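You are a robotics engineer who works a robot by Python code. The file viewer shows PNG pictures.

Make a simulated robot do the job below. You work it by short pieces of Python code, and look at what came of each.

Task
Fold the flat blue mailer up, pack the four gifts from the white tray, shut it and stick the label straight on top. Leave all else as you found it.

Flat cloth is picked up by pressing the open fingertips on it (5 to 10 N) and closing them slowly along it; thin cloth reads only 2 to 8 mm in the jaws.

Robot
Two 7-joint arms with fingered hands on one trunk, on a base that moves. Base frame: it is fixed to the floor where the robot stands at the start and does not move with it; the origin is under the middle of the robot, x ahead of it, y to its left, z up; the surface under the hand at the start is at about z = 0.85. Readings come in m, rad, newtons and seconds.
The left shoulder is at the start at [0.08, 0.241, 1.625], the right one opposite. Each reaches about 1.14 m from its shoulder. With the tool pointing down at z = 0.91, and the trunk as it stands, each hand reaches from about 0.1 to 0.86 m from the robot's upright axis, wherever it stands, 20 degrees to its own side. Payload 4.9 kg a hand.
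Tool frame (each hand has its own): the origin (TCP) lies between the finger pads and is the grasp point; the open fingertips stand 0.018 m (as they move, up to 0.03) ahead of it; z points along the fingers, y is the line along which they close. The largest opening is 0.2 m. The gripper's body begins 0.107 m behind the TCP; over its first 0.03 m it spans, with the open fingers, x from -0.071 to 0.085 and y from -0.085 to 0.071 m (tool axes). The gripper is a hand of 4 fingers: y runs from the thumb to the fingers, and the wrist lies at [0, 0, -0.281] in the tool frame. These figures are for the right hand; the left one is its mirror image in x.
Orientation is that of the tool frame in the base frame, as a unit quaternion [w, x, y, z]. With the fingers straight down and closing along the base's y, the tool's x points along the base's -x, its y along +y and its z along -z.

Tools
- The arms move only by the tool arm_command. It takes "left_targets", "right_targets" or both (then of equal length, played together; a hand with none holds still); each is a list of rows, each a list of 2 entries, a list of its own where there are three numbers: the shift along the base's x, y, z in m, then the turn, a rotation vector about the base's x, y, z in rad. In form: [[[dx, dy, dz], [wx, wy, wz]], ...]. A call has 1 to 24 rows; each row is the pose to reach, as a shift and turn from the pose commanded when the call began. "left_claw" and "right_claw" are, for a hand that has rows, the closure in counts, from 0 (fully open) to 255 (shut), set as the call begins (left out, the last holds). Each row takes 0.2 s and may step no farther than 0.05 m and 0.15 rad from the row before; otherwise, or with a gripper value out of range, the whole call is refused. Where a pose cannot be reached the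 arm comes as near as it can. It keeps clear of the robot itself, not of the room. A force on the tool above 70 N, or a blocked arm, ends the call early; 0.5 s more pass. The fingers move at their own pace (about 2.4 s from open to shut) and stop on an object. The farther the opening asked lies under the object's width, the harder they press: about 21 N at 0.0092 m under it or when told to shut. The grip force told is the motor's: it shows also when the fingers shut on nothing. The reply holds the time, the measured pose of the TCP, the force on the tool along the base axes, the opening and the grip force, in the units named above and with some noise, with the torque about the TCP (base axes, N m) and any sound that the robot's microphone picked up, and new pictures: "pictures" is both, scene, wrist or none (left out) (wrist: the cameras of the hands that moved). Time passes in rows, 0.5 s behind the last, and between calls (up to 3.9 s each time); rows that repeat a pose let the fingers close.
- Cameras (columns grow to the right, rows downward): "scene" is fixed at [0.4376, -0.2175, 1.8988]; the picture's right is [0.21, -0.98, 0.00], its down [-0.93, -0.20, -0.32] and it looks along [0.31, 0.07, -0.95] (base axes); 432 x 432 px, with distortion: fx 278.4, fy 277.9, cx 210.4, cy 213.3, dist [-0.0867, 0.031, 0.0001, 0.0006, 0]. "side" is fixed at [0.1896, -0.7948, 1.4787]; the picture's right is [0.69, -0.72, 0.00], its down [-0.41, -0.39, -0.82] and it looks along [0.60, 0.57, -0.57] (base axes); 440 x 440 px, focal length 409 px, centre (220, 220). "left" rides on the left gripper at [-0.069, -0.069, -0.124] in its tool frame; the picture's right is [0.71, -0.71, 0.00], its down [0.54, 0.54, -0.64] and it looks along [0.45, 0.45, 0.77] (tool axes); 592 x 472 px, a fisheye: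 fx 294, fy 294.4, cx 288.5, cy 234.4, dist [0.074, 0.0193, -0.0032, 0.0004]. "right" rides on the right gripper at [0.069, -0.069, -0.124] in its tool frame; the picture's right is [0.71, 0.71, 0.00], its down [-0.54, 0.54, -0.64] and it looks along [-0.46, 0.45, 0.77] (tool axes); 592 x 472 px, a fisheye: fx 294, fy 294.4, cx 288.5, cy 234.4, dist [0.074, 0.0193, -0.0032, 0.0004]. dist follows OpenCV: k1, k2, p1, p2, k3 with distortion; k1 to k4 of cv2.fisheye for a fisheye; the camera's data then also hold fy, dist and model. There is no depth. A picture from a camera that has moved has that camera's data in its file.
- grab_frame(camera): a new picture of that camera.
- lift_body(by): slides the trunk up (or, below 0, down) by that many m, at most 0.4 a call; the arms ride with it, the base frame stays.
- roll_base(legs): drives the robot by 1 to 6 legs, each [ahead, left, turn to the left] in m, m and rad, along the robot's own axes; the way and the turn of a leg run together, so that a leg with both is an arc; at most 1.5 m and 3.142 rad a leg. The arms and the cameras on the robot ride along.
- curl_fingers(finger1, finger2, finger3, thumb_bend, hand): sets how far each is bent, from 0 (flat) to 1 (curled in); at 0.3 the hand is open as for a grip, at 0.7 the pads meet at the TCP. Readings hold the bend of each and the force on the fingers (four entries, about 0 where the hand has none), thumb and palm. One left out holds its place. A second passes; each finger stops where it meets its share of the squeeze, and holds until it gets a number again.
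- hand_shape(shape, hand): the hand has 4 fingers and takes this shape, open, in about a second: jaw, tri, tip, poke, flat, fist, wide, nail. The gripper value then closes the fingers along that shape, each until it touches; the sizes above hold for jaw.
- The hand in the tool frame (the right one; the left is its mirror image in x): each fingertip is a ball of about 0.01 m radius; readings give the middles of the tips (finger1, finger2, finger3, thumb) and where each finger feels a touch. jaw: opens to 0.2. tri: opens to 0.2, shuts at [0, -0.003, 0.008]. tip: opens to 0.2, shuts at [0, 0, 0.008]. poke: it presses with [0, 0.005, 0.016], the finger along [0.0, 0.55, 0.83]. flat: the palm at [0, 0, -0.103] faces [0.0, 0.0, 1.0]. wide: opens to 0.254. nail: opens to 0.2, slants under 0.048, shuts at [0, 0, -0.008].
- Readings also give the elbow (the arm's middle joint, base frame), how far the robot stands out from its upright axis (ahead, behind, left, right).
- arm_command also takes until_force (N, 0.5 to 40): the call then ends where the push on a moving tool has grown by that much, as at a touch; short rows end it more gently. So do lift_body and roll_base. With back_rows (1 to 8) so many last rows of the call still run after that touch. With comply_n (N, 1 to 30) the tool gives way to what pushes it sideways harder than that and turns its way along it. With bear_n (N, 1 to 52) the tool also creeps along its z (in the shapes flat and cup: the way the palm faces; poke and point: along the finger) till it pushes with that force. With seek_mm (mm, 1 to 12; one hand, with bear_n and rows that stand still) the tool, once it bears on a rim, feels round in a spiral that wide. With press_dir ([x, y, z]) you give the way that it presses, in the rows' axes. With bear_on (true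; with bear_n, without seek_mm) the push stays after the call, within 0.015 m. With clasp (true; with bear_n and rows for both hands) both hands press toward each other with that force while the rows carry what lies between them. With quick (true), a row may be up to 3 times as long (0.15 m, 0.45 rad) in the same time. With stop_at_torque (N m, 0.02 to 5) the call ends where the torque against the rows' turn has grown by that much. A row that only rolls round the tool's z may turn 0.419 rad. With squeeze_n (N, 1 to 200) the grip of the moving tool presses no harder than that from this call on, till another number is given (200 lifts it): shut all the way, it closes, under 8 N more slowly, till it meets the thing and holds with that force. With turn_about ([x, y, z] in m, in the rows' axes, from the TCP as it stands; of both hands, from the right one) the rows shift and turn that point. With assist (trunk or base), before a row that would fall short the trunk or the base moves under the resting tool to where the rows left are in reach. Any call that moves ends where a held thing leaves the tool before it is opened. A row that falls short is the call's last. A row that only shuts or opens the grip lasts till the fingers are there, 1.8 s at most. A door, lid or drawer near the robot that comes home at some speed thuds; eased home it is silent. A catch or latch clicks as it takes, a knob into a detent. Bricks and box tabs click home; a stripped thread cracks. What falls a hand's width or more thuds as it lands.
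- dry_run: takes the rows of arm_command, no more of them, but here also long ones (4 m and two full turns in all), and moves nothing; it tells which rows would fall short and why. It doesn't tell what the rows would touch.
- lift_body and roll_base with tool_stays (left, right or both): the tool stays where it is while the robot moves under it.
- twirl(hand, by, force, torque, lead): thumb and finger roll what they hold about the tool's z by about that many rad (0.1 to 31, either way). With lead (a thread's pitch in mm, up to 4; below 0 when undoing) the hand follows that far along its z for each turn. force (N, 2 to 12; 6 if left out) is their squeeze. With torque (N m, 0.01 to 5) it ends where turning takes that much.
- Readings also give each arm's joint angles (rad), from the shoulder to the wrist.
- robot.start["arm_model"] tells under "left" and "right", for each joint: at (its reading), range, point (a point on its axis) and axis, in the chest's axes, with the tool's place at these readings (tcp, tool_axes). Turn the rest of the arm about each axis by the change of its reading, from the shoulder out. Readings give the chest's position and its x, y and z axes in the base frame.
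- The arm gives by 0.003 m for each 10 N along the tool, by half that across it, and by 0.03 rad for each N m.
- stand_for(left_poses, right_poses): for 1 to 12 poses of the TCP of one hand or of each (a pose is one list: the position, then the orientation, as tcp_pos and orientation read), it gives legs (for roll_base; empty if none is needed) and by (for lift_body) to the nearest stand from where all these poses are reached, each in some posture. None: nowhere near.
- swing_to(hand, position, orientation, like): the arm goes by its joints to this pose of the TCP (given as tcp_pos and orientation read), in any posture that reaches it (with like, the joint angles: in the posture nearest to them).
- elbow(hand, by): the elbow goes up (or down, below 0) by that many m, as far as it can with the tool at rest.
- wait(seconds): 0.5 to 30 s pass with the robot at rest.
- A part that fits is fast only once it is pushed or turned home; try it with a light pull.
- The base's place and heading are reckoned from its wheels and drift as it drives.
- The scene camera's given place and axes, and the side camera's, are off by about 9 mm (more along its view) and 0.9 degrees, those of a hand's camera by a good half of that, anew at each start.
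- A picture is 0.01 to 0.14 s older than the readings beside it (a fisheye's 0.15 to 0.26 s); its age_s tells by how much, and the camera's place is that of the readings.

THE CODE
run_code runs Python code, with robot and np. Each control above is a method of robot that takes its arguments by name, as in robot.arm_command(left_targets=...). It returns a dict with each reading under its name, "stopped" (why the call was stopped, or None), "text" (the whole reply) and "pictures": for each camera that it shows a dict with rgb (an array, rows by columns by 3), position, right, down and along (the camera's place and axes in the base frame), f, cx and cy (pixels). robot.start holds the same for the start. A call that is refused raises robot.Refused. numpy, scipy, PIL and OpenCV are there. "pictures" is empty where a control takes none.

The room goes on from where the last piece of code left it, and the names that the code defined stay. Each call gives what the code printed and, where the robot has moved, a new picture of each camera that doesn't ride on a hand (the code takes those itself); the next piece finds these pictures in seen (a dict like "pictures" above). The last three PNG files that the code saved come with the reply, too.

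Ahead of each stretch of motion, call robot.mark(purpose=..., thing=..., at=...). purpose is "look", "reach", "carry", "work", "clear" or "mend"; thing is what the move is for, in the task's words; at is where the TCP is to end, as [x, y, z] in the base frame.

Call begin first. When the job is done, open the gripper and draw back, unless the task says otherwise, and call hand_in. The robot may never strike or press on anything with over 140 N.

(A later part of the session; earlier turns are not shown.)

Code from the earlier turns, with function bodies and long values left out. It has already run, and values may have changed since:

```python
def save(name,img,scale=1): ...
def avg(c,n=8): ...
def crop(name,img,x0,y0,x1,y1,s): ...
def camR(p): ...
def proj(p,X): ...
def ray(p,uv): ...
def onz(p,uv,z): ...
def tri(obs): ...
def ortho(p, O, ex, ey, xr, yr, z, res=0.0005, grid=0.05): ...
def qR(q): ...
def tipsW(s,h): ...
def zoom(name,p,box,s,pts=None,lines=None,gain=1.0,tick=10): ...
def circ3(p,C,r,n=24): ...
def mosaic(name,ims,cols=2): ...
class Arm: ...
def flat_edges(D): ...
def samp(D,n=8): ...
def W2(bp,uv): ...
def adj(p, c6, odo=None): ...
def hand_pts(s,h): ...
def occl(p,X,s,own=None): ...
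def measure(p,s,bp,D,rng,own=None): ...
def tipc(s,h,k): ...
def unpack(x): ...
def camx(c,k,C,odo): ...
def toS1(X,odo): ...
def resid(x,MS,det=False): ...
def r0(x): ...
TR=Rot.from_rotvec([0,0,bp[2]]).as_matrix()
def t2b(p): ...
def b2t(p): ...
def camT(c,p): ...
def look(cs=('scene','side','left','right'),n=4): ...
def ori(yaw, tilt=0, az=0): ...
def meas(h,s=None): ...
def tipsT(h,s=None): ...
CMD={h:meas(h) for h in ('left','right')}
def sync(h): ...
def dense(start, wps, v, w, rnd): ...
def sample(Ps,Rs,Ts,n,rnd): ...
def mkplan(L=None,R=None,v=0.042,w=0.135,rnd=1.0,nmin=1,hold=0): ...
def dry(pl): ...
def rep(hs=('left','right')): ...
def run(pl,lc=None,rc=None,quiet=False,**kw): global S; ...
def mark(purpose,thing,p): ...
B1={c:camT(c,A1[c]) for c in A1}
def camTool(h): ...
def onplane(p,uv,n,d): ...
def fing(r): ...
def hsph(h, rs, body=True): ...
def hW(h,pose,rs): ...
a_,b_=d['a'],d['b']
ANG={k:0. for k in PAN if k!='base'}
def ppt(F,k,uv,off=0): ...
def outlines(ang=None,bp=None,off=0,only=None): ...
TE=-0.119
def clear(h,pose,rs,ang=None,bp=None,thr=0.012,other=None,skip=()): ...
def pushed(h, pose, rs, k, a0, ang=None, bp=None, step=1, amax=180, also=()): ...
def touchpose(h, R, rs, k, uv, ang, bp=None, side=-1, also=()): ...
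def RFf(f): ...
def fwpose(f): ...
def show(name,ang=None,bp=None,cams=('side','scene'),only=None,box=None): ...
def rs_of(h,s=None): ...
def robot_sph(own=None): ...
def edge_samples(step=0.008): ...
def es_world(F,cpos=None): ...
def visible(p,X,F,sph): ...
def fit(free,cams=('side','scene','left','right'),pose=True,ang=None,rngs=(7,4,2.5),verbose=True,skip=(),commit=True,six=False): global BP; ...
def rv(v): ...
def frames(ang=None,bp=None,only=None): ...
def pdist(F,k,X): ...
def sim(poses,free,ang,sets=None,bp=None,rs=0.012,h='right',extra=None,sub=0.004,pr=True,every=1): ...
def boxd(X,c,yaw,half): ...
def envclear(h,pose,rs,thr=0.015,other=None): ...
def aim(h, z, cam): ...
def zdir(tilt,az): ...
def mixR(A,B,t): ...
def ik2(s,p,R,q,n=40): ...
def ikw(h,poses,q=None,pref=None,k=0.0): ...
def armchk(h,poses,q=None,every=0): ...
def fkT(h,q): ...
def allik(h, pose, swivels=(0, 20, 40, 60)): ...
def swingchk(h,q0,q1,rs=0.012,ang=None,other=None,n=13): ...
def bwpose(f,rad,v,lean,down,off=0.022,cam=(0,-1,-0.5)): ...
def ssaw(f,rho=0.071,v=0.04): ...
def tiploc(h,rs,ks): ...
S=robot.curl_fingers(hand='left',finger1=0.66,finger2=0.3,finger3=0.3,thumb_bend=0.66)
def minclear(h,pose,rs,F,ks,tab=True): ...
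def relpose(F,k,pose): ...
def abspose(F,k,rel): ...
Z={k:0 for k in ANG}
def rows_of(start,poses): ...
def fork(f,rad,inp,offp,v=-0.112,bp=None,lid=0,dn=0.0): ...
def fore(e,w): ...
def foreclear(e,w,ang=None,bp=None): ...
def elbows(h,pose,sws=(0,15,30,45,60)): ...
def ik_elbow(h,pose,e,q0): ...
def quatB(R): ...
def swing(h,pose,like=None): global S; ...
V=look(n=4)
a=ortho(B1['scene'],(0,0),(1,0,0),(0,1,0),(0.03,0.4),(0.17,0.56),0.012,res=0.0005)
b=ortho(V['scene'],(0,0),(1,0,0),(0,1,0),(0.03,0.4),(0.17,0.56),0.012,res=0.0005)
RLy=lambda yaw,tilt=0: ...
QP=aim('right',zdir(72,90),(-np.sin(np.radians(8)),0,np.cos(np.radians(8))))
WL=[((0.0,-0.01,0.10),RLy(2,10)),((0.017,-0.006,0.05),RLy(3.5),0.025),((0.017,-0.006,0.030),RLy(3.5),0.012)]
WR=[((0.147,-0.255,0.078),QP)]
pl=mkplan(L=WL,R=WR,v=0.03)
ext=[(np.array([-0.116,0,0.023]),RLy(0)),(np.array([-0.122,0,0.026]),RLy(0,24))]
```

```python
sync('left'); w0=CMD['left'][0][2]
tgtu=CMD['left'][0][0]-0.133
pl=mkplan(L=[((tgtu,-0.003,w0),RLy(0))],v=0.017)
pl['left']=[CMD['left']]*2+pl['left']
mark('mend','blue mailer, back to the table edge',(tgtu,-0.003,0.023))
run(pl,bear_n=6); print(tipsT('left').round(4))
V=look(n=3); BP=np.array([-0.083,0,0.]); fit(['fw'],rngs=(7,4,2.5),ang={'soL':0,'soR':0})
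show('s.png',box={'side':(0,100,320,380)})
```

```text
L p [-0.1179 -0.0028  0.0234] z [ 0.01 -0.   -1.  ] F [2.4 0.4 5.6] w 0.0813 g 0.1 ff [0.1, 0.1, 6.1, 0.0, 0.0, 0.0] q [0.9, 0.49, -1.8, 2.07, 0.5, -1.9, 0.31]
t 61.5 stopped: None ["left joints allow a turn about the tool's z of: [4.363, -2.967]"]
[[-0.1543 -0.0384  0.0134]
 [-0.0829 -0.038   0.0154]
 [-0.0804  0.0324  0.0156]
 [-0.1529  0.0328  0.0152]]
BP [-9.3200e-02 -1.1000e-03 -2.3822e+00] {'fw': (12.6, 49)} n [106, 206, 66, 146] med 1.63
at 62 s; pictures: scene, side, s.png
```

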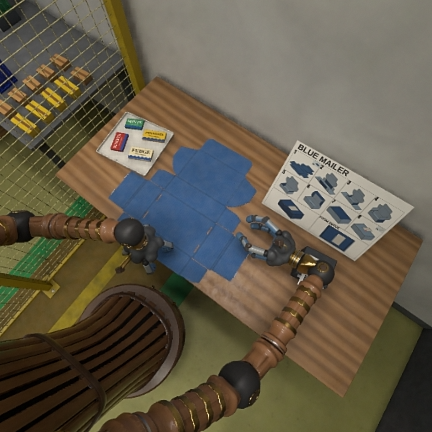

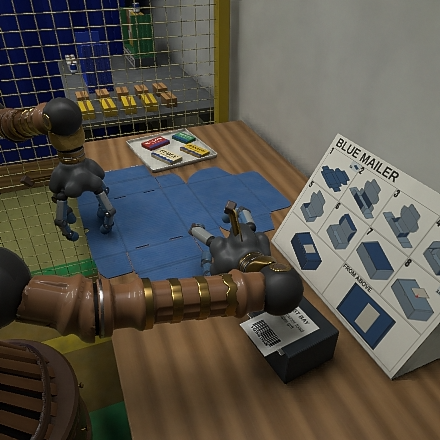

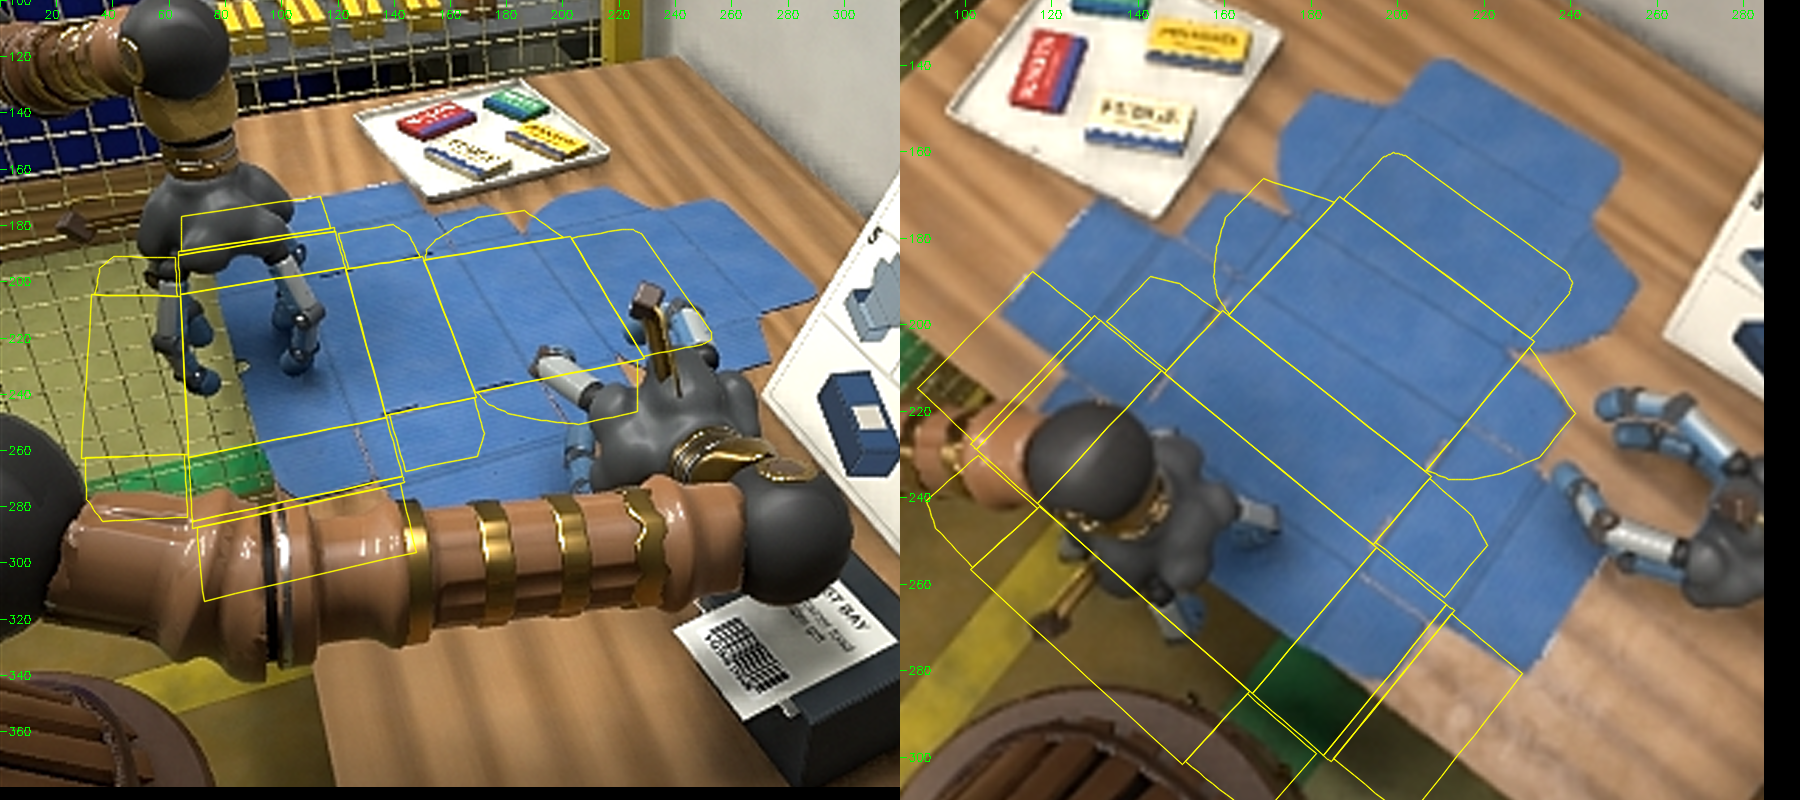

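```python
BP=np.array([0.028,-0.004,3.]); fit(['fw'],rngs=(7,4,2.5,2),ang={'fw':2,'soL':0,'soR':0})
sync('left'); sync('right')
RHD=aim('right',zdir(50,105),(0,0,1))
hu=BP[0]+0.048
for w in (0.034,0.038,0.042): print(w,clear('right',(np.array([hu,-0.02,w]),RHD),0.035,{'fw':145}))
RK=ori(-93,32,-3)
WR=[((hu+0.02,-0.10,0.085),mixR(CMD['right'][1],RHD,0.7)),((hu,-0.02,0.06),RHD,0.025),((hu,-0.02,0.046),RHD,0.012)]
WL=[((-0.125,0.005,0.06),RLy(5,8),0.025),((-0.17,0.03,0.07),RK)]
pl=mkplan(L=WL,R=WR); dry(pl)
ext=[(np.array([-0.16,0.03,-0.015]),RK),(np.array([-0.14,0.03,0.02]),RK),(np.array([-0.07,0.03,0.06]),RK),(np.array([0.0,0.03,0.06]),RK)]
dry({'left':pl['left']+ext})
print([envclear('right',q,0.04,other=hW('left',l,0.05)) for q,l in zip(pl['right'],pl['left'])])
```

```text
BP [ 0.0334 -0.0049  2.6721] {'fw': (-1.3, 93)} n [366, 450, 52, 256] med 0.82
0.034 {'base': (-5, 'f2 tip'), 'bw': (-2, 'f2 tip'), 'table': (-2, 'f2 tip')}
0.038 {'base': (-1, 'f2 tip'), 'bw': (1, 'f2 tip'), 'table': (2, 'f2 tip')}
0.042 {'base': (3, 'f2 tip'), 'bw': (5, 'f2 tip'), 'table': (6, 'f2 tip')}
9 rows: every row is in reach
left fingertips at the last pose, as now bent (base frame): [[0.539, 0.059, 0.909], [0.6, 0.085, 0.936], [0.588, 0.149, 0.911], [0.525, 0.124, 0.884]]
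right fingertips at the last pose, as now bent (base frame): [[0.802, -0.023, 0.914], [0.795, -0.063, 0.867], [0.733, -0.053, 0.866], [0.74, -0.013, 0.915]]
13 rows: every row is in reach
left fingertips at the last pose, as now bent (base frame): [[0.693, -0.011, 0.899], [0.755, 0.015, 0.926], [0.742, 0.079, 0.901], [0.679, 0.054, 0.874]]
[{}, {}, {}, {}, {}, {}, {}, {}, {'table': (7, 'f2 tip')}]
at 62 s; pictures: scene, side
```

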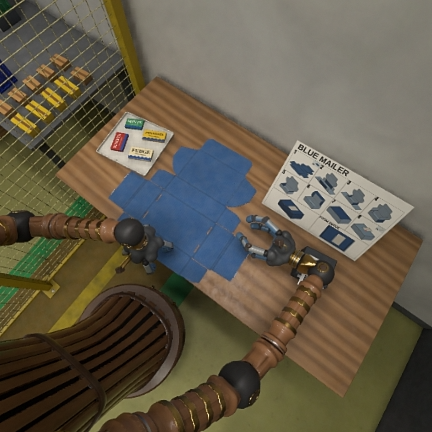

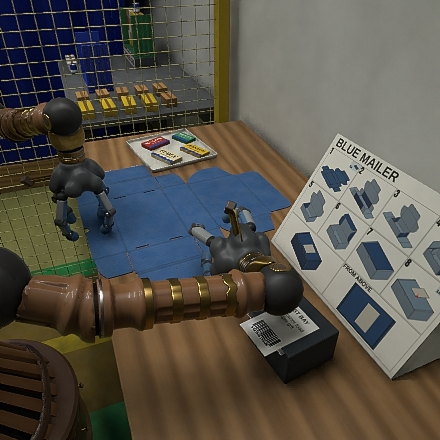

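```python
hu=BP[0]+0.044
WR=[((hu+0.02,-0.10,0.085),mixR(CMD['right'][1],RHD,0.7)),((hu,-0.012,0.06),RHD,0.025),((hu,-0.012,0.044),RHD,0.012)]
WL=[((-0.125,0.01,0.06),RLy(5,8),0.025),((-0.165,0.06,0.075),RK)]
pl=mkplan(L=WL,R=WR)
mark('reach','front wall and base of the mailer',WL[-1][0])
run(pl,rc=191)
mark('work','hold the base of the mailer down',(hu,-0.012,0.038))
sync('right'); run(mkplan(R=[CMD['right']],hold=5),bear_n=16,bear_on=True,press_dir=[0,0,-1]); print(S['right_fingertips'],tipsT('right').round(4))
mark('reach','front wall of the mailer',(-0.14,0.07,-0.01))
S=robot.hand_shape(shape='poke',hand='left'); rep(('left',)); print(S['left_fingertips'],S['left_bend'])
V=look(n=3)
mosaic('w.png',[zoom(None,V['left'],(0,0,592,472),1.4,tick=50),zoom(None,V['right'],(0,0,592,472),1.4,tick=50,gain=1.3)])
zoom('s.png',V['side'],(0,100,200,300),5,np.r_[tipsT('left'),tipsT('right')],gain=1.6,tick=20);
```

```text
L p [-0.1659  0.0611  0.0737] z [ 0.53 -0.04 -0.85] F [-0.7 -0.2  0. ] w 0.0808 g 0.0 ff [0.0, 0.0, 0.0, 0.0, 0.0, 0.1] q [1.39, 0.71, -2.55, 2.47, -0.16, -1.66, 1.22]
R p [ 0.0775 -0.0114  0.0461] z [-0.2   0.74 -0.65] F [-0.3 -0.3  0.4] w 0.05 g 0.3 ff [0.0, 0.0, 0.1, 0.0, 0.1, 0.1] q [0.7, 0.62, -1.26, 1.4, 1.44, -1.39, 0.99]
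t 63.9 stopped: None ["left joints allow a turn about the tool's z of: [5.411, -1.745]", "right joints allow a turn about the tool's z of: [1.92, -3.84]"]
R p [ 0.0793 -0.0126  0.0361] z [-0.2   0.73 -0.65] F [-2.5 -1.2 16.8] w 0.0501 g 0.0 ff [0.0, 7.4, 9.3, 0.1, 0.1, 0.1] q [0.69, 0.62, -1.25, 1.37, 1.43, -1.38, 0.97]
t 65.5 stopped: None ["right joints allow a turn about the tool's z of: [2.094, -3.84]"]
[[0.0349, -0.0002, 0.0085], [0.0027, 0.031, 0.0066], [-0.0321, -0.0034, 0.0076], [-0.0002, -0.0345, 0.0077]] [[ 0.097   0.0156  0.0495]
 [ 0.1044 -0.0141  0.0166]
 [ 0.057  -0.0264  0.0157]
 [ 0.0499  0.0017  0.0495]]
L p [-0.1664  0.0611  0.0735] z [ 0.53 -0.04 -0.85] F [ 0.7  0.2 -0.6] w 0.0 g 0.0 ff [0.1, 0.1, 0.1, 0.0, 0.1, 0.1] q [1.39, 0.7, -2.55, 2.47, -0.15, -1.65, 1.22]
t 67.2 stopped: None []
[[-0.0313, 0.0007, -0.035], [0.0005, 0.0312, -0.0359], [0.0317, 0.0001, -0.0346], [0.0004, 0.0019, 0.0067]] [0.75, 0.76, 0.75, 0.83]
at 67 s; pictures: scene, side, w.png, s.png
```

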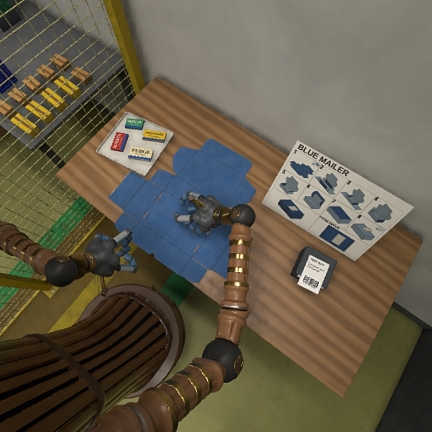

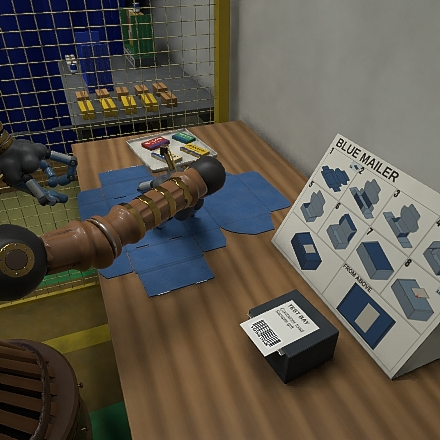

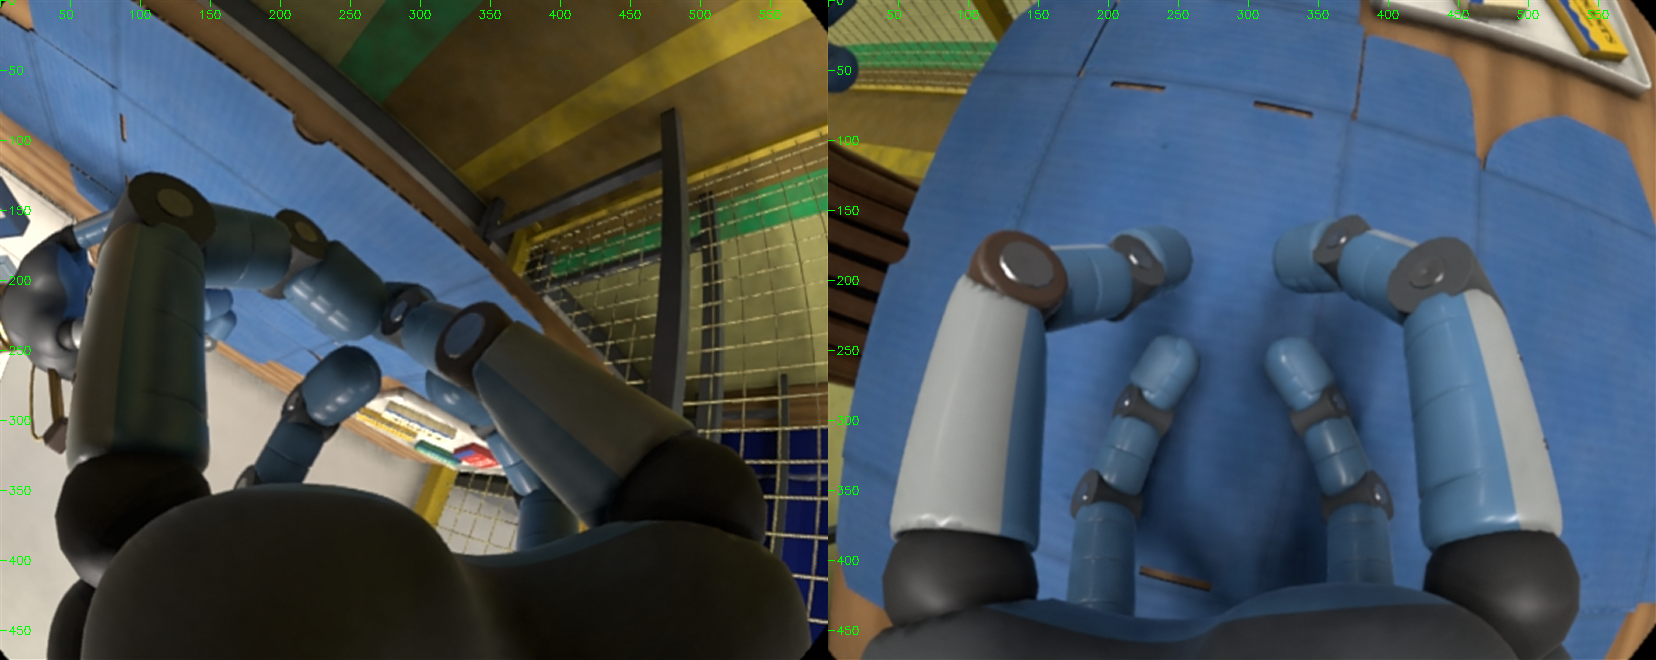

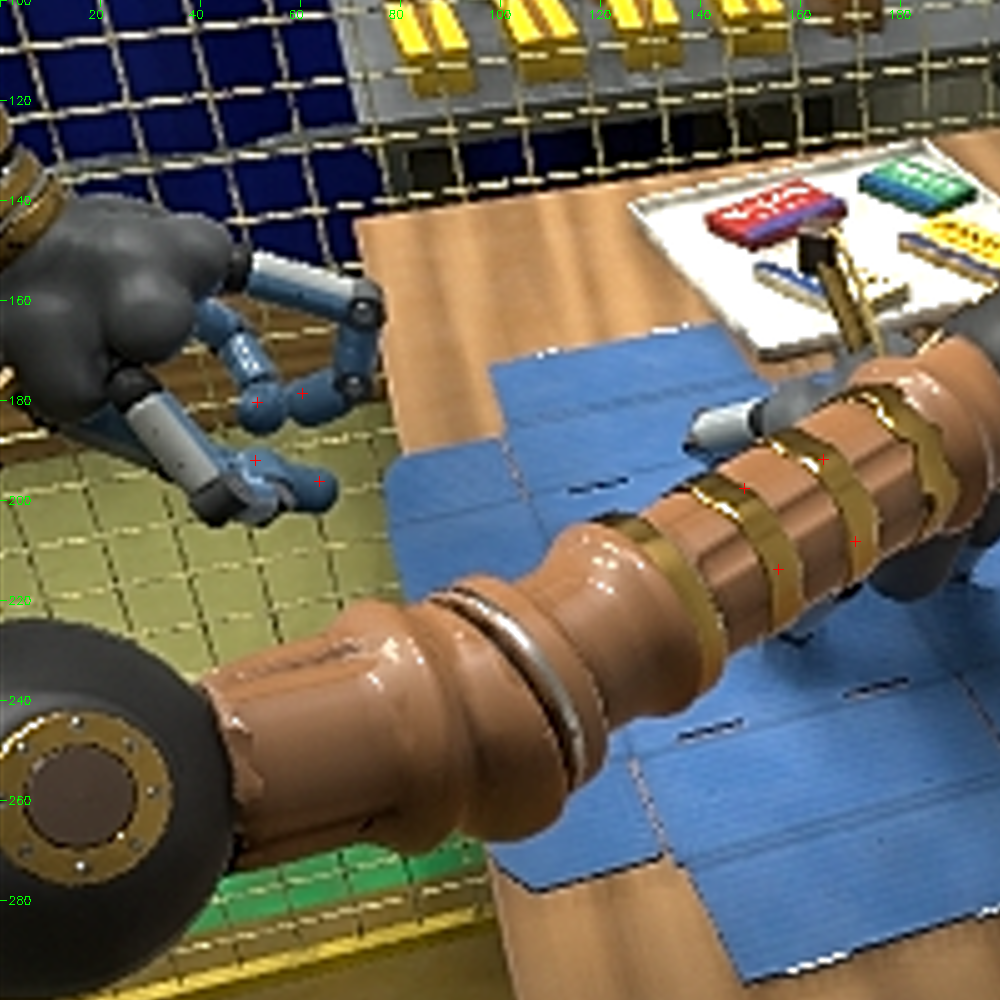

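```python
CUR=[[0.05,-0.118],[0.09,-0.059],[0.064,-0.033],[0.031,-0.035]]; POKE=[CUR,CUR,CUR,[[0.05,-0.118],[0.042,-0.05],[0.018,-0.022],[-0.002,0.007]]]
SHP={'left':POKE,'right':None}
def rs_of(h,s=None):
    if SHP[h] is not None: return SHP[h]
    t=np.array((s or S)[h+'_fingertips']); return list(np.hypot(t[:,0],t[:,1]))
fit(['fw'],rngs=(3,2))
zoom('w.png',V['left'],(100,0,450,280),3.5,lines=outlines(only=['fw','feL'])+[[(TE,-0.2,0.001),(TE,0.3,0.001)],[(TE,-0.2,-0.025),(TE,0.3,-0.025)]],tick=50,gain=1.3)
save('o1.png',ortho(V['scene'],(0,0),(1,0,0),(0,1,0),(-0.2,0.0),(-0.35,0.45),0.001,res=0.0005))
print(V['left']['position'])
```

```text
BP [ 0.0337 -0.0049  2.6259] {'fw': (-2.3, 120)} n [315, 382, 147, 123] med 0.84
[-0.29357947 -0.00084208  0.14723547]
at 67 s; pictures: w.png, o1.png
```

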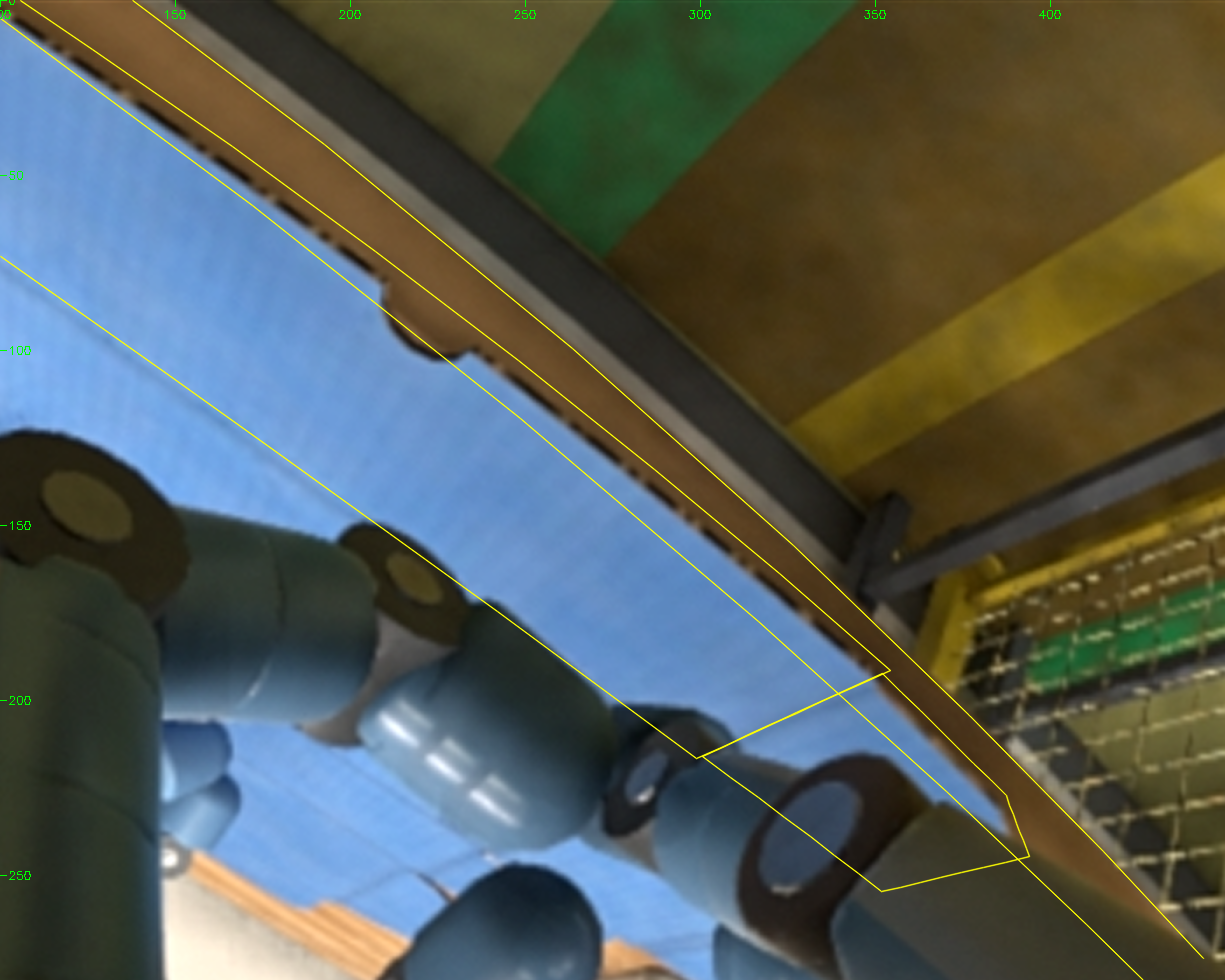

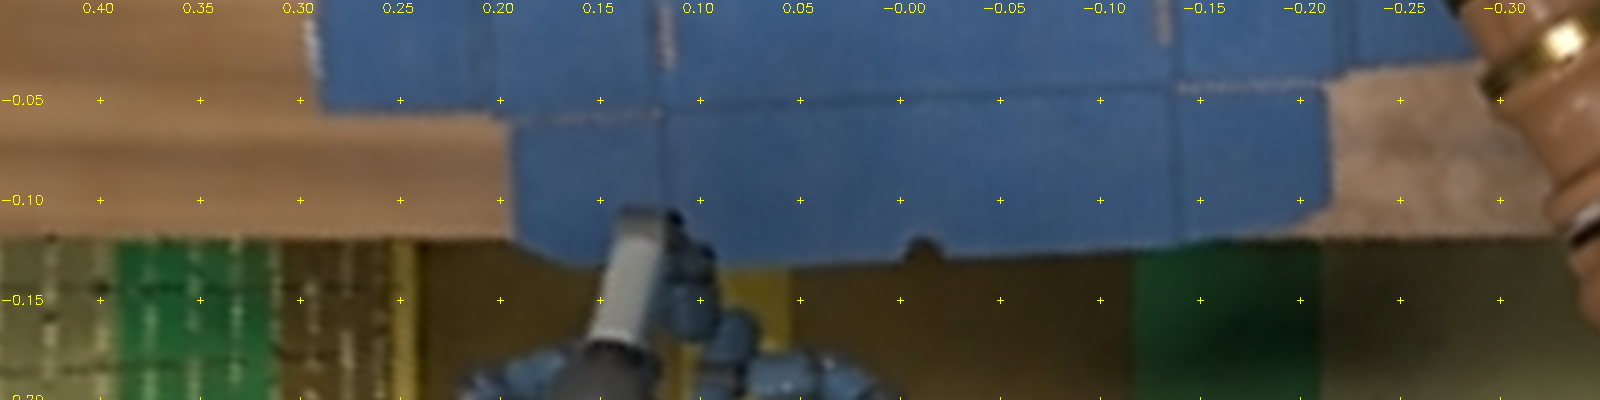

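```python
sync('left'); SNAP=[(dict(V),S,BP.copy(),dict(ANG))]
PT=np.array([0,0.002,0.007])
def pk(c,R): return np.array(c)-R@PT,R
def fwball(f,rho,v): return ppt(frames({'fw':f}),'fw',(-b_-rho,v),-0.0135)
OR=hW('right',meas('right'),rs_of('right'))
RK2=ori(-93,29,-3)
W=[pk((-0.157,0.068,0.02),RK2)+(0.03,),pk((-0.154,0.07,-0.019),RK2)+(0.02,),pk((-0.1325,0.07,-0.021),RK2)+(0.011,),pk((-0.1325,0.07,0.002),RK2)+(0.008,)]
for f,rho,v in ((20,0.075,0.072),(32,0.068,0.066),(45,0.064,0.055),(60,0.062,0.04),(80,0.061,0.025),(100,0.061,0.02),(120,0.062,0.02),(140,0.064,0.02)):
    q=pk(fwball(f,rho,v),RK2 if f<50 else RK); W.append(q+(0.012,)); print(f,q[0].round(3),clear('left',q,POKE,{'fw':f},other=OR),clear('right',meas('right'),0.035,{'fw':f},skip=('base','bw')))
print([clear('left',w[:2],POKE) for w in W[:4]])
pl=mkplan(L=W,rnd=0.4,hold=2); dry(pl)
```

```text
20 [-0.132  0.06   0.02 ] {'fw': (-1, 'th tip'), 'table': (4, 'th tip')} {'table': (2, 'f3 tip')}
32 [-0.121  0.055  0.031] {'fw': (0, 'th tip'), 'feL': (8, 'f3 tip')} {'table': (2, 'f3 tip')}
45 [-0.11   0.044  0.042] {'fw': (0, 'th tip'), 'feL': (8, 'f3 tip')} {'table': (2, 'f3 tip')}
60 [-0.098  0.03   0.053] {'fw': (0, 'th tip')} {'table': (2, 'f3 tip')}
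80 [-0.078  0.016  0.064] {'fw': (0, 'th tip')} {'table': (2, 'f3 tip')}
100 [-0.057  0.011  0.069] {'fw': (0, 'th tip')} {'table': (2, 'f3 tip')}
120 [-0.035  0.013  0.067] {'fw': (0, 'th tip'), 'other': (29, 'f2 tip', 'th prox')} {'table': (2, 'f3 tip')}
140 [-0.014  0.013  0.058] {'fw': (0, 'th tip'), 'other': (18, 'f2 tip', 'th prox')} {'table': (2, 'f3 tip')}
[{}, {}, {'fw': (4, 'th tip'), 'feL': (10, 'f3 tip'), 'table': (2, 'th tip')}, {'fw': (-10, 'th tip'), 'table': (2, 'th tip')}]
25 rows: every row is in reach
left fingertips at the last pose, as now bent (base frame): [[0.664, 0.006, 0.936], [0.701, 0.022, 0.953], [0.693, 0.062, 0.936], [0.699, 0.023, 0.901]]
at 67 s; pictures: scene, side
```

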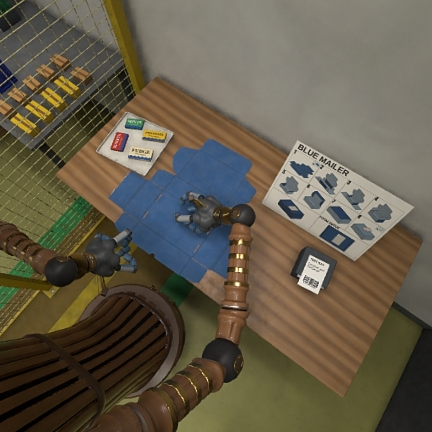

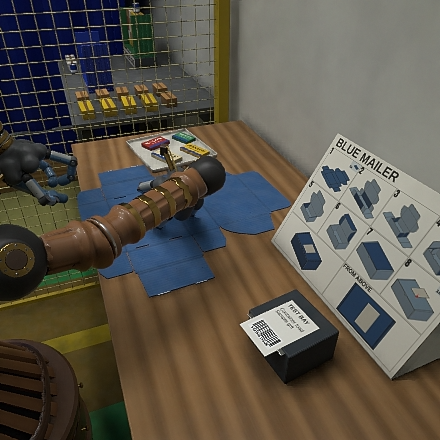

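```python
mark('work','fold the front wall up',W[-1][0])
pl=mkplan(L=W[:6],rnd=0.4); run(pl); print(S.get('left_touch'))
if S.get('left_touch') and S['left_touch'][3] is not None and tipsT('left')[3][2]>0.018:
    pl=mkplan(L=W[6:],rnd=0.5,hold=2); run(pl); print(S.get('left_touch'),S.get('left_mean force')); rep(('right',))
    p,R=meas('left'); print(p+R@np.array(S['left_touch'][3]))
    V=look(n=3); fit(['fw','feL','feR'],ang={'fw':135})
else: V=look(n=3)
show('s.png',box={'side':(0,100,320,340)})
mosaic('w.png',[zoom(None,V['left'],(0,0,592,472),1.4,tick=50),zoom(None,V['right'],(0,0,592,472),1.4,tick=50,gain=1.3,lines=outlines(only=['fw','feL']))])
```

```text
L p [-0.121   0.0539  0.0318] z [ 0.48 -0.02 -0.88] F [-0.5  0.6 -1.7] w 0.0 g 0.1 ff [0.1, 0.0, 0.0, 0.1, 1.0, 0.1] q [1.29, 0.68, -2.4, 2.32, -0.03, -1.59, 1.2]
t 70.0 stopped: None ["left joints allow a turn about the tool's z of: [5.411, -2.094]"]
[None, None, None, [0.0005, 0.0025, -0.0037]]
L p [-0.0151  0.0133  0.0611] z [ 0.52 -0.02 -0.85] F [-5.2  0.1  4.6] w 0.0 g 0.0 ff [0.0, 0.2, 0.0, 0.0, 7.4, 0.0] q [1.09, 0.51, -2.01, 2.16, 0.0, -1.6, 0.99]
t 73.3 stopped: None ["left joints allow a turn about the tool's z of: [5.411, -2.443]"]
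[None, None, None, [0.0063, 0.0016, 0.0168]] [-5.41, 2.22, 3.62]
R p [ 0.0788 -0.0119  0.0398] z [-0.2   0.74 -0.65] F [ 1.5  0.7 16.3] w 0.0505 g 0.1 ff [0.1, 6.2, 10.3, 0.1, 0.0, 0.1] q [0.69, 0.62, -1.25, 1.38, 1.43, -1.39, 0.96]
t 73.3 stopped: None ["left joints allow a turn about the tool's z of: [5.411, -2.443]"]
[-0.00460716  0.01907826  0.04765434]
BP [ 0.0342 -0.0048  2.7027] {'fw': (141.6, 70), 'feL': (-4.7, 42), 'feR': (-6.6, 54)} n [291, 316, 111, 106] med 0.89
at 73 s; pictures: scene, side, s.png, w.png
```

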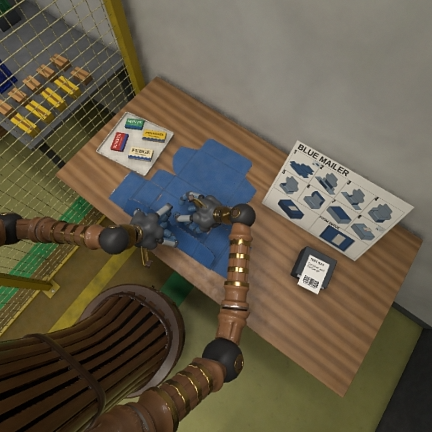

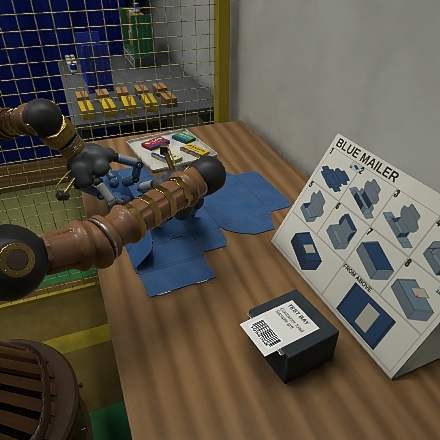

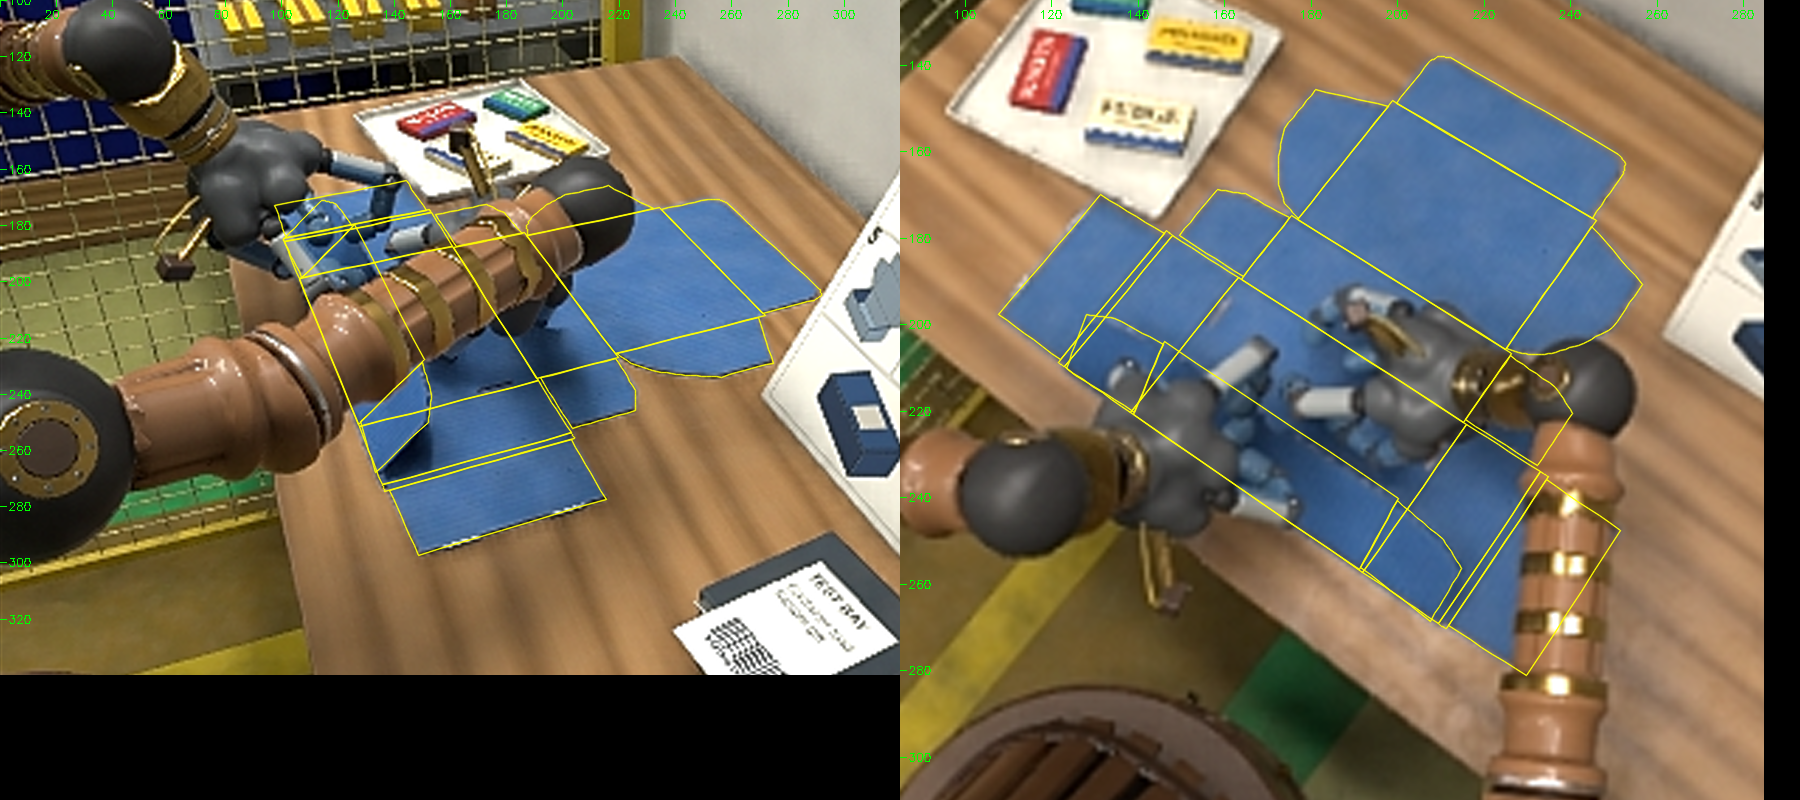

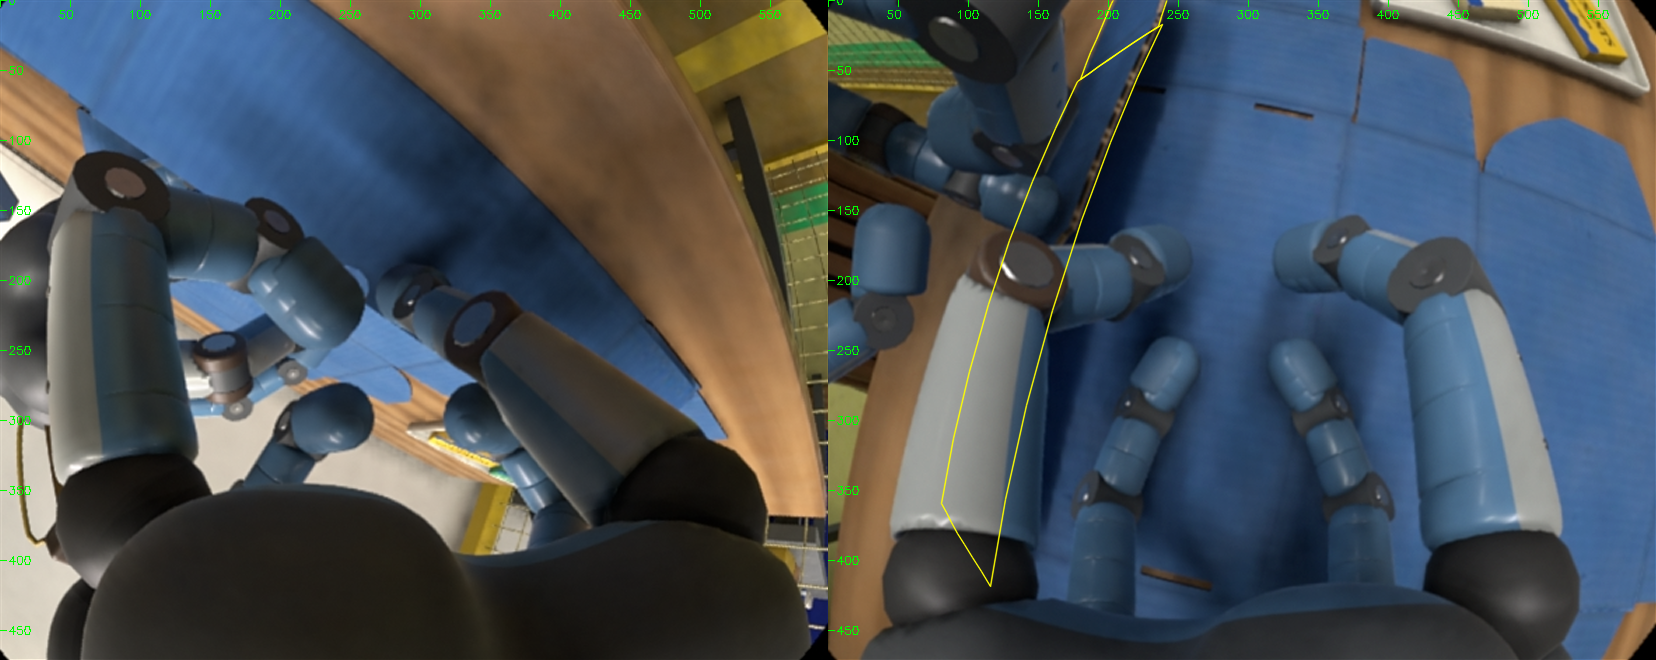

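```python
for k in range(2):
    S=robot.wait(seconds=3); print(S['t'],S['left_finger forces'],(np.array(S.get('left_mean force',S['left_force']))@TR).round(2),meas('left')[0].round(4))
```

```text
76.3 [0.0, 0.0, 0.0, 0.0, 7.4, 0.0] [-2.97 -1.02  6.95] [-0.0148  0.0137  0.0616]
79.3 [0.0, 0.0, 0.0, 0.0, 7.6, 0.0] [-2.62 -0.73  7.54] [-0.0148  0.0138  0.0618]
at 79 s; pictures: scene, side
```

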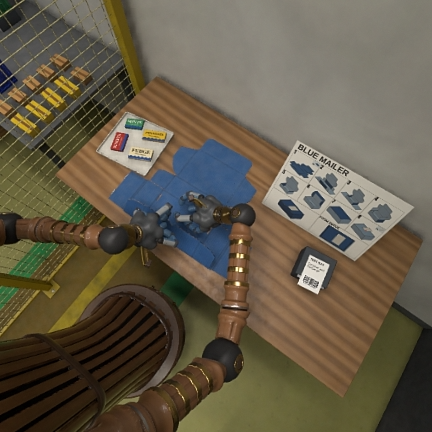

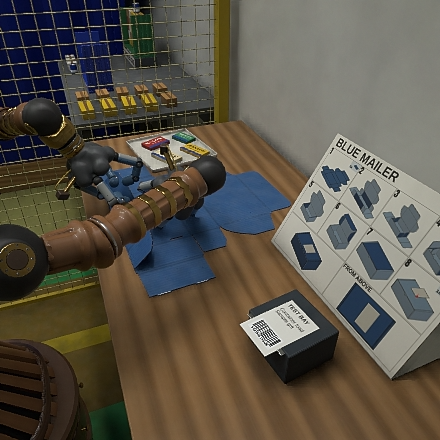

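```python
W=[pk(fwball(f,0.062,0.02),RK)+(0.014,) for f in (120,105,90)]
mark('work','ease off the front wall to see it stay',W[-1][0])
run(mkplan(L=W,rnd=0.5,hold=2)); print(S.get('left_touch'),(np.array(S['left_mean force'])@TR).round(2))
V=look(n=3); fit(['fw'],ang={'fw':90,'feL':0,'feR':0})
show('s.png',box={'side':(0,100,320,340)})
```

```text
L p [-0.0652  0.0094  0.0697] z [ 0.53 -0.03 -0.85] F [-0.1  0.6  0.1] w 0.0 g 0.1 ff [0.0, 0.0, 0.0, 0.1, 0.9, 0.0] q [1.14, 0.54, -2.16, 2.26, -0.04, -1.67, 1.08]
t 81.0 stopped: None ["left joints allow a turn about the tool's z of: [5.585, -2.269]"]
[None, None, None, [0.0011, 0.0063, 0.0112]] [-0.92 -0.   -0.31]
BP [ 0.0356 -0.0045  2.6373] {'fw': (85.2, 104)} n [315, 387, 79, 120] med 0.94
at 81 s; pictures: scene, side, s.png
```

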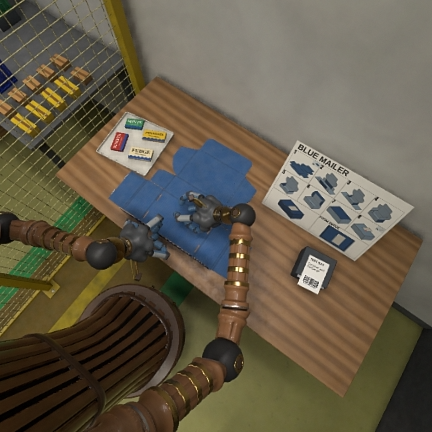

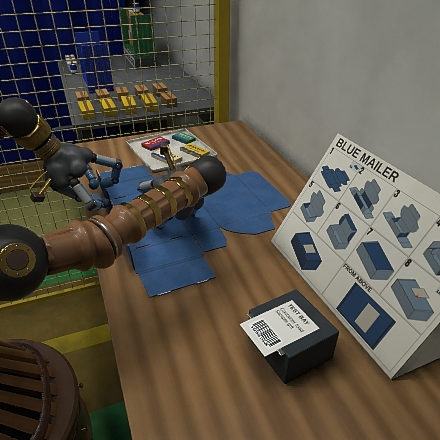

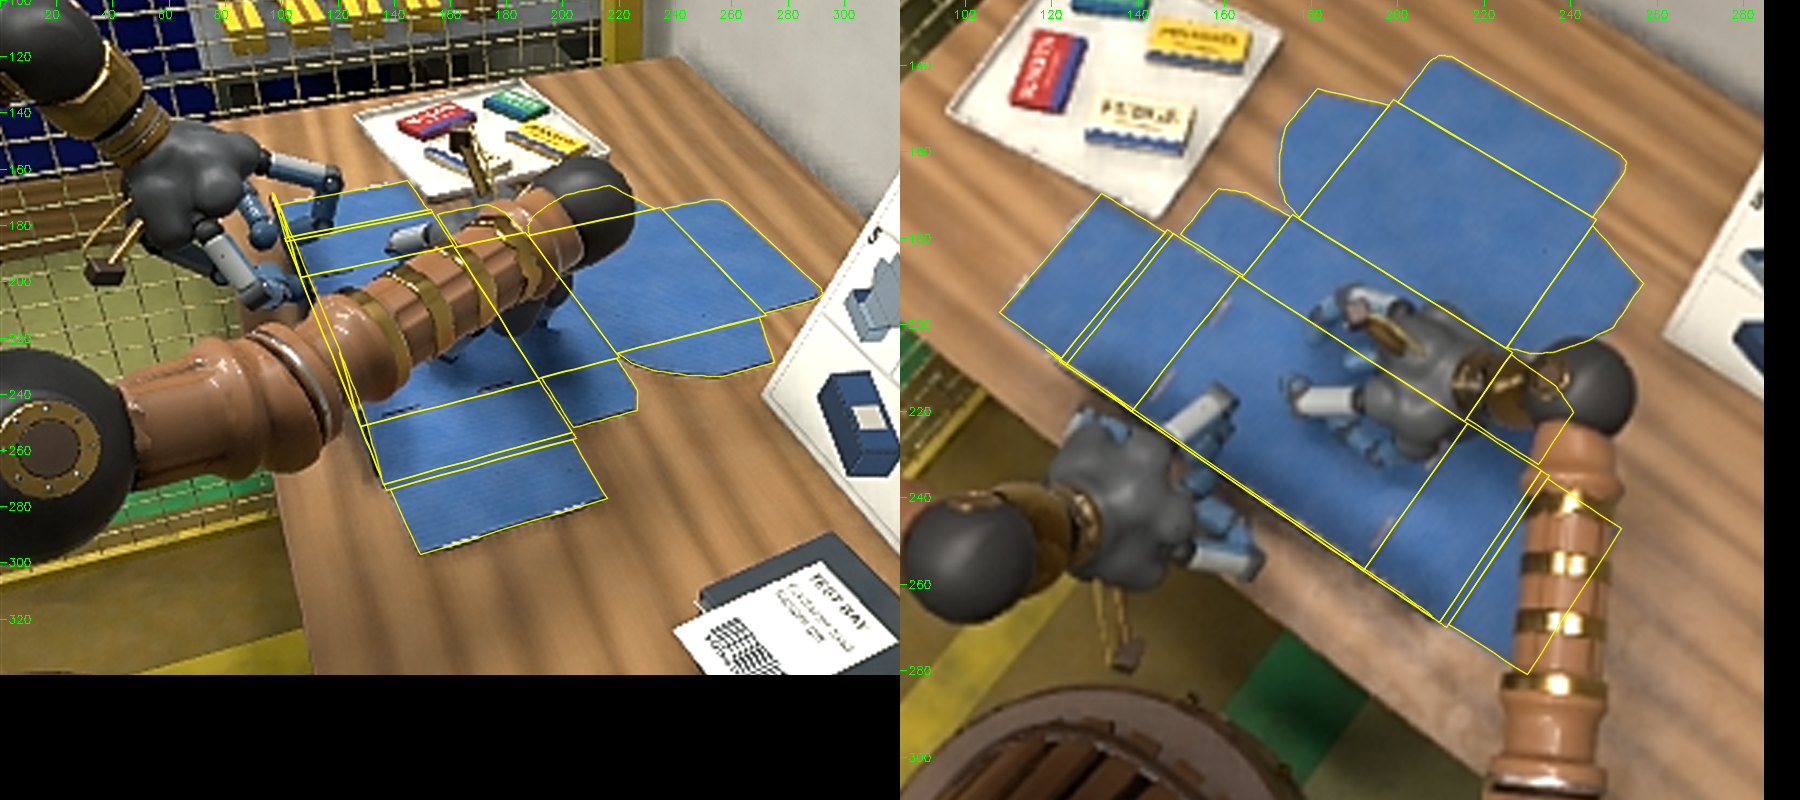

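```python
SNAP.append((dict(V),S,BP.copy(),dict(ANG)))
sync('left'); sync('right')
QP=aim('right',zdir(72,90),(-np.sin(np.radians(8)),0,np.cos(np.radians(8))))
RLp=RLy(2.6,13)
WL=[((-0.092,0.005,0.072),RK,0.02),((-0.10,-0.02,0.135),RLy(10,20)),((-0.085,-0.04,0.145),RLp)]
WR=[((0.085,-0.03,0.075),CMD['right'][1],0.02),((0.14,-0.255,0.082),QP)]
pl=mkplan(L=WL,R=WR); dry(pl)
print([envclear('right',q,0.045,other=hW('left',l,POKE)) for q,l in zip(pl['right'],pl['left'])])
print(clear('left',pl['left'][-1],0.11,{'fw':78},thr=0.03,other=hW('right',pl['right'][-1],0.045)))
ext=[(np.array([-0.062,-0.04,0.065]),RLp),(np.array([-0.175,-0.04,0.065]),RLy(0,13)),(np.array([-0.18,-0.04,0.045]),RLy(0,18))]
dry({'left':pl['left']+ext})
mark('reach','front wall of the mailer, as a handle',(-0.062,-0.04,0.065))
run(pl,rc=166)
S=robot.hand_shape(shape='jaw',hand='left'); SHP['left']=None; rep(('left',)); print(S['left_fingertips'])
V=look(n=3); fit(['fw'],ang={'fw':78}); SNAP.append((dict(V),S,BP.copy(),dict(ANG)))
show('s.png',box={'side':(0,100,320,340)})
zoom('w.png',V['left'],(0,0,592,472),2,tick=50,lines=outlines());
```

```text
8 rows: every row is in reach
left fingertips at the last pose, as now bent (base frame): [[0.568, -0.002, 1.024], [0.611, -0.019, 1.036], [0.63, 0.026, 1.036], [0.608, 0.008, 0.984]]
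right fingertips at the last pose, as now bent (base frame): [[0.747, -0.275, 0.949], [0.747, -0.292, 0.903], [0.702, -0.274, 0.896], [0.702, -0.257, 0.943]]
[{'table': (14, 'f3 tip')}, {}, {}, {}, {}, {}, {}, {}]
{}
11 rows: every row is in reach
left fingertips at the last pose, as now bent (base frame): [[0.479, 0.04, 0.921], [0.52, 0.021, 0.937], [0.541, 0.065, 0.937], [0.522, 0.047, 0.884]]
L p [-0.0872 -0.0384  0.1449] z [ 0.22  0.01 -0.97] F [-0.7  0.4  0.5] w 0.0 g 0.1 ff [0.0, 0.1, 0.1, 0.0, 0.0, 0.0] q [0.57, 0.75, -1.65, 2.24, 0.59, -1.98, 0.69]
R p [ 0.1396 -0.2549  0.077 ] z [ 0.    0.95 -0.31] F [-0.2  0.4  0.1] w 0.0698 g 0.1 ff [0.1, 0.0, 0.0, 0.1, 0.0, 0.0] q [0.92, 0.64, -1.02, 1.03, 1.79, -1.59, 0.48]
t 83.3 stopped: None ["left joints allow a turn about the tool's z of: [4.712, -2.269]", "right joints allow a turn about the tool's z of: [2.618, -3.491]"]
L p [-0.0873 -0.0394  0.1432] z [ 0.22  0.01 -0.97] F [-0.6 -0.1 -0.5] w 0.1878 g 0.1 ff [0.0, 0.1, 0.1, 0.0, 0.0, 0.1] q [0.57, 0.75, -1.65, 2.24, 0.59, -1.98, 0.69]
t 84.2 stopped: None []
[[-0.1037, -0.0006, 0.0092], [0.0001, 0.1038, 0.0087], [0.1046, -0.0002, 0.0096], [-0.0001, -0.1093, 0.0085]]
BP [ 0.034  -0.0067  3.065 ] {'fw': (79.2, 197)} n [420, 479, 251, 283] med 0.83
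at 84 s; pictures: scene, side, s.png, w.png
```

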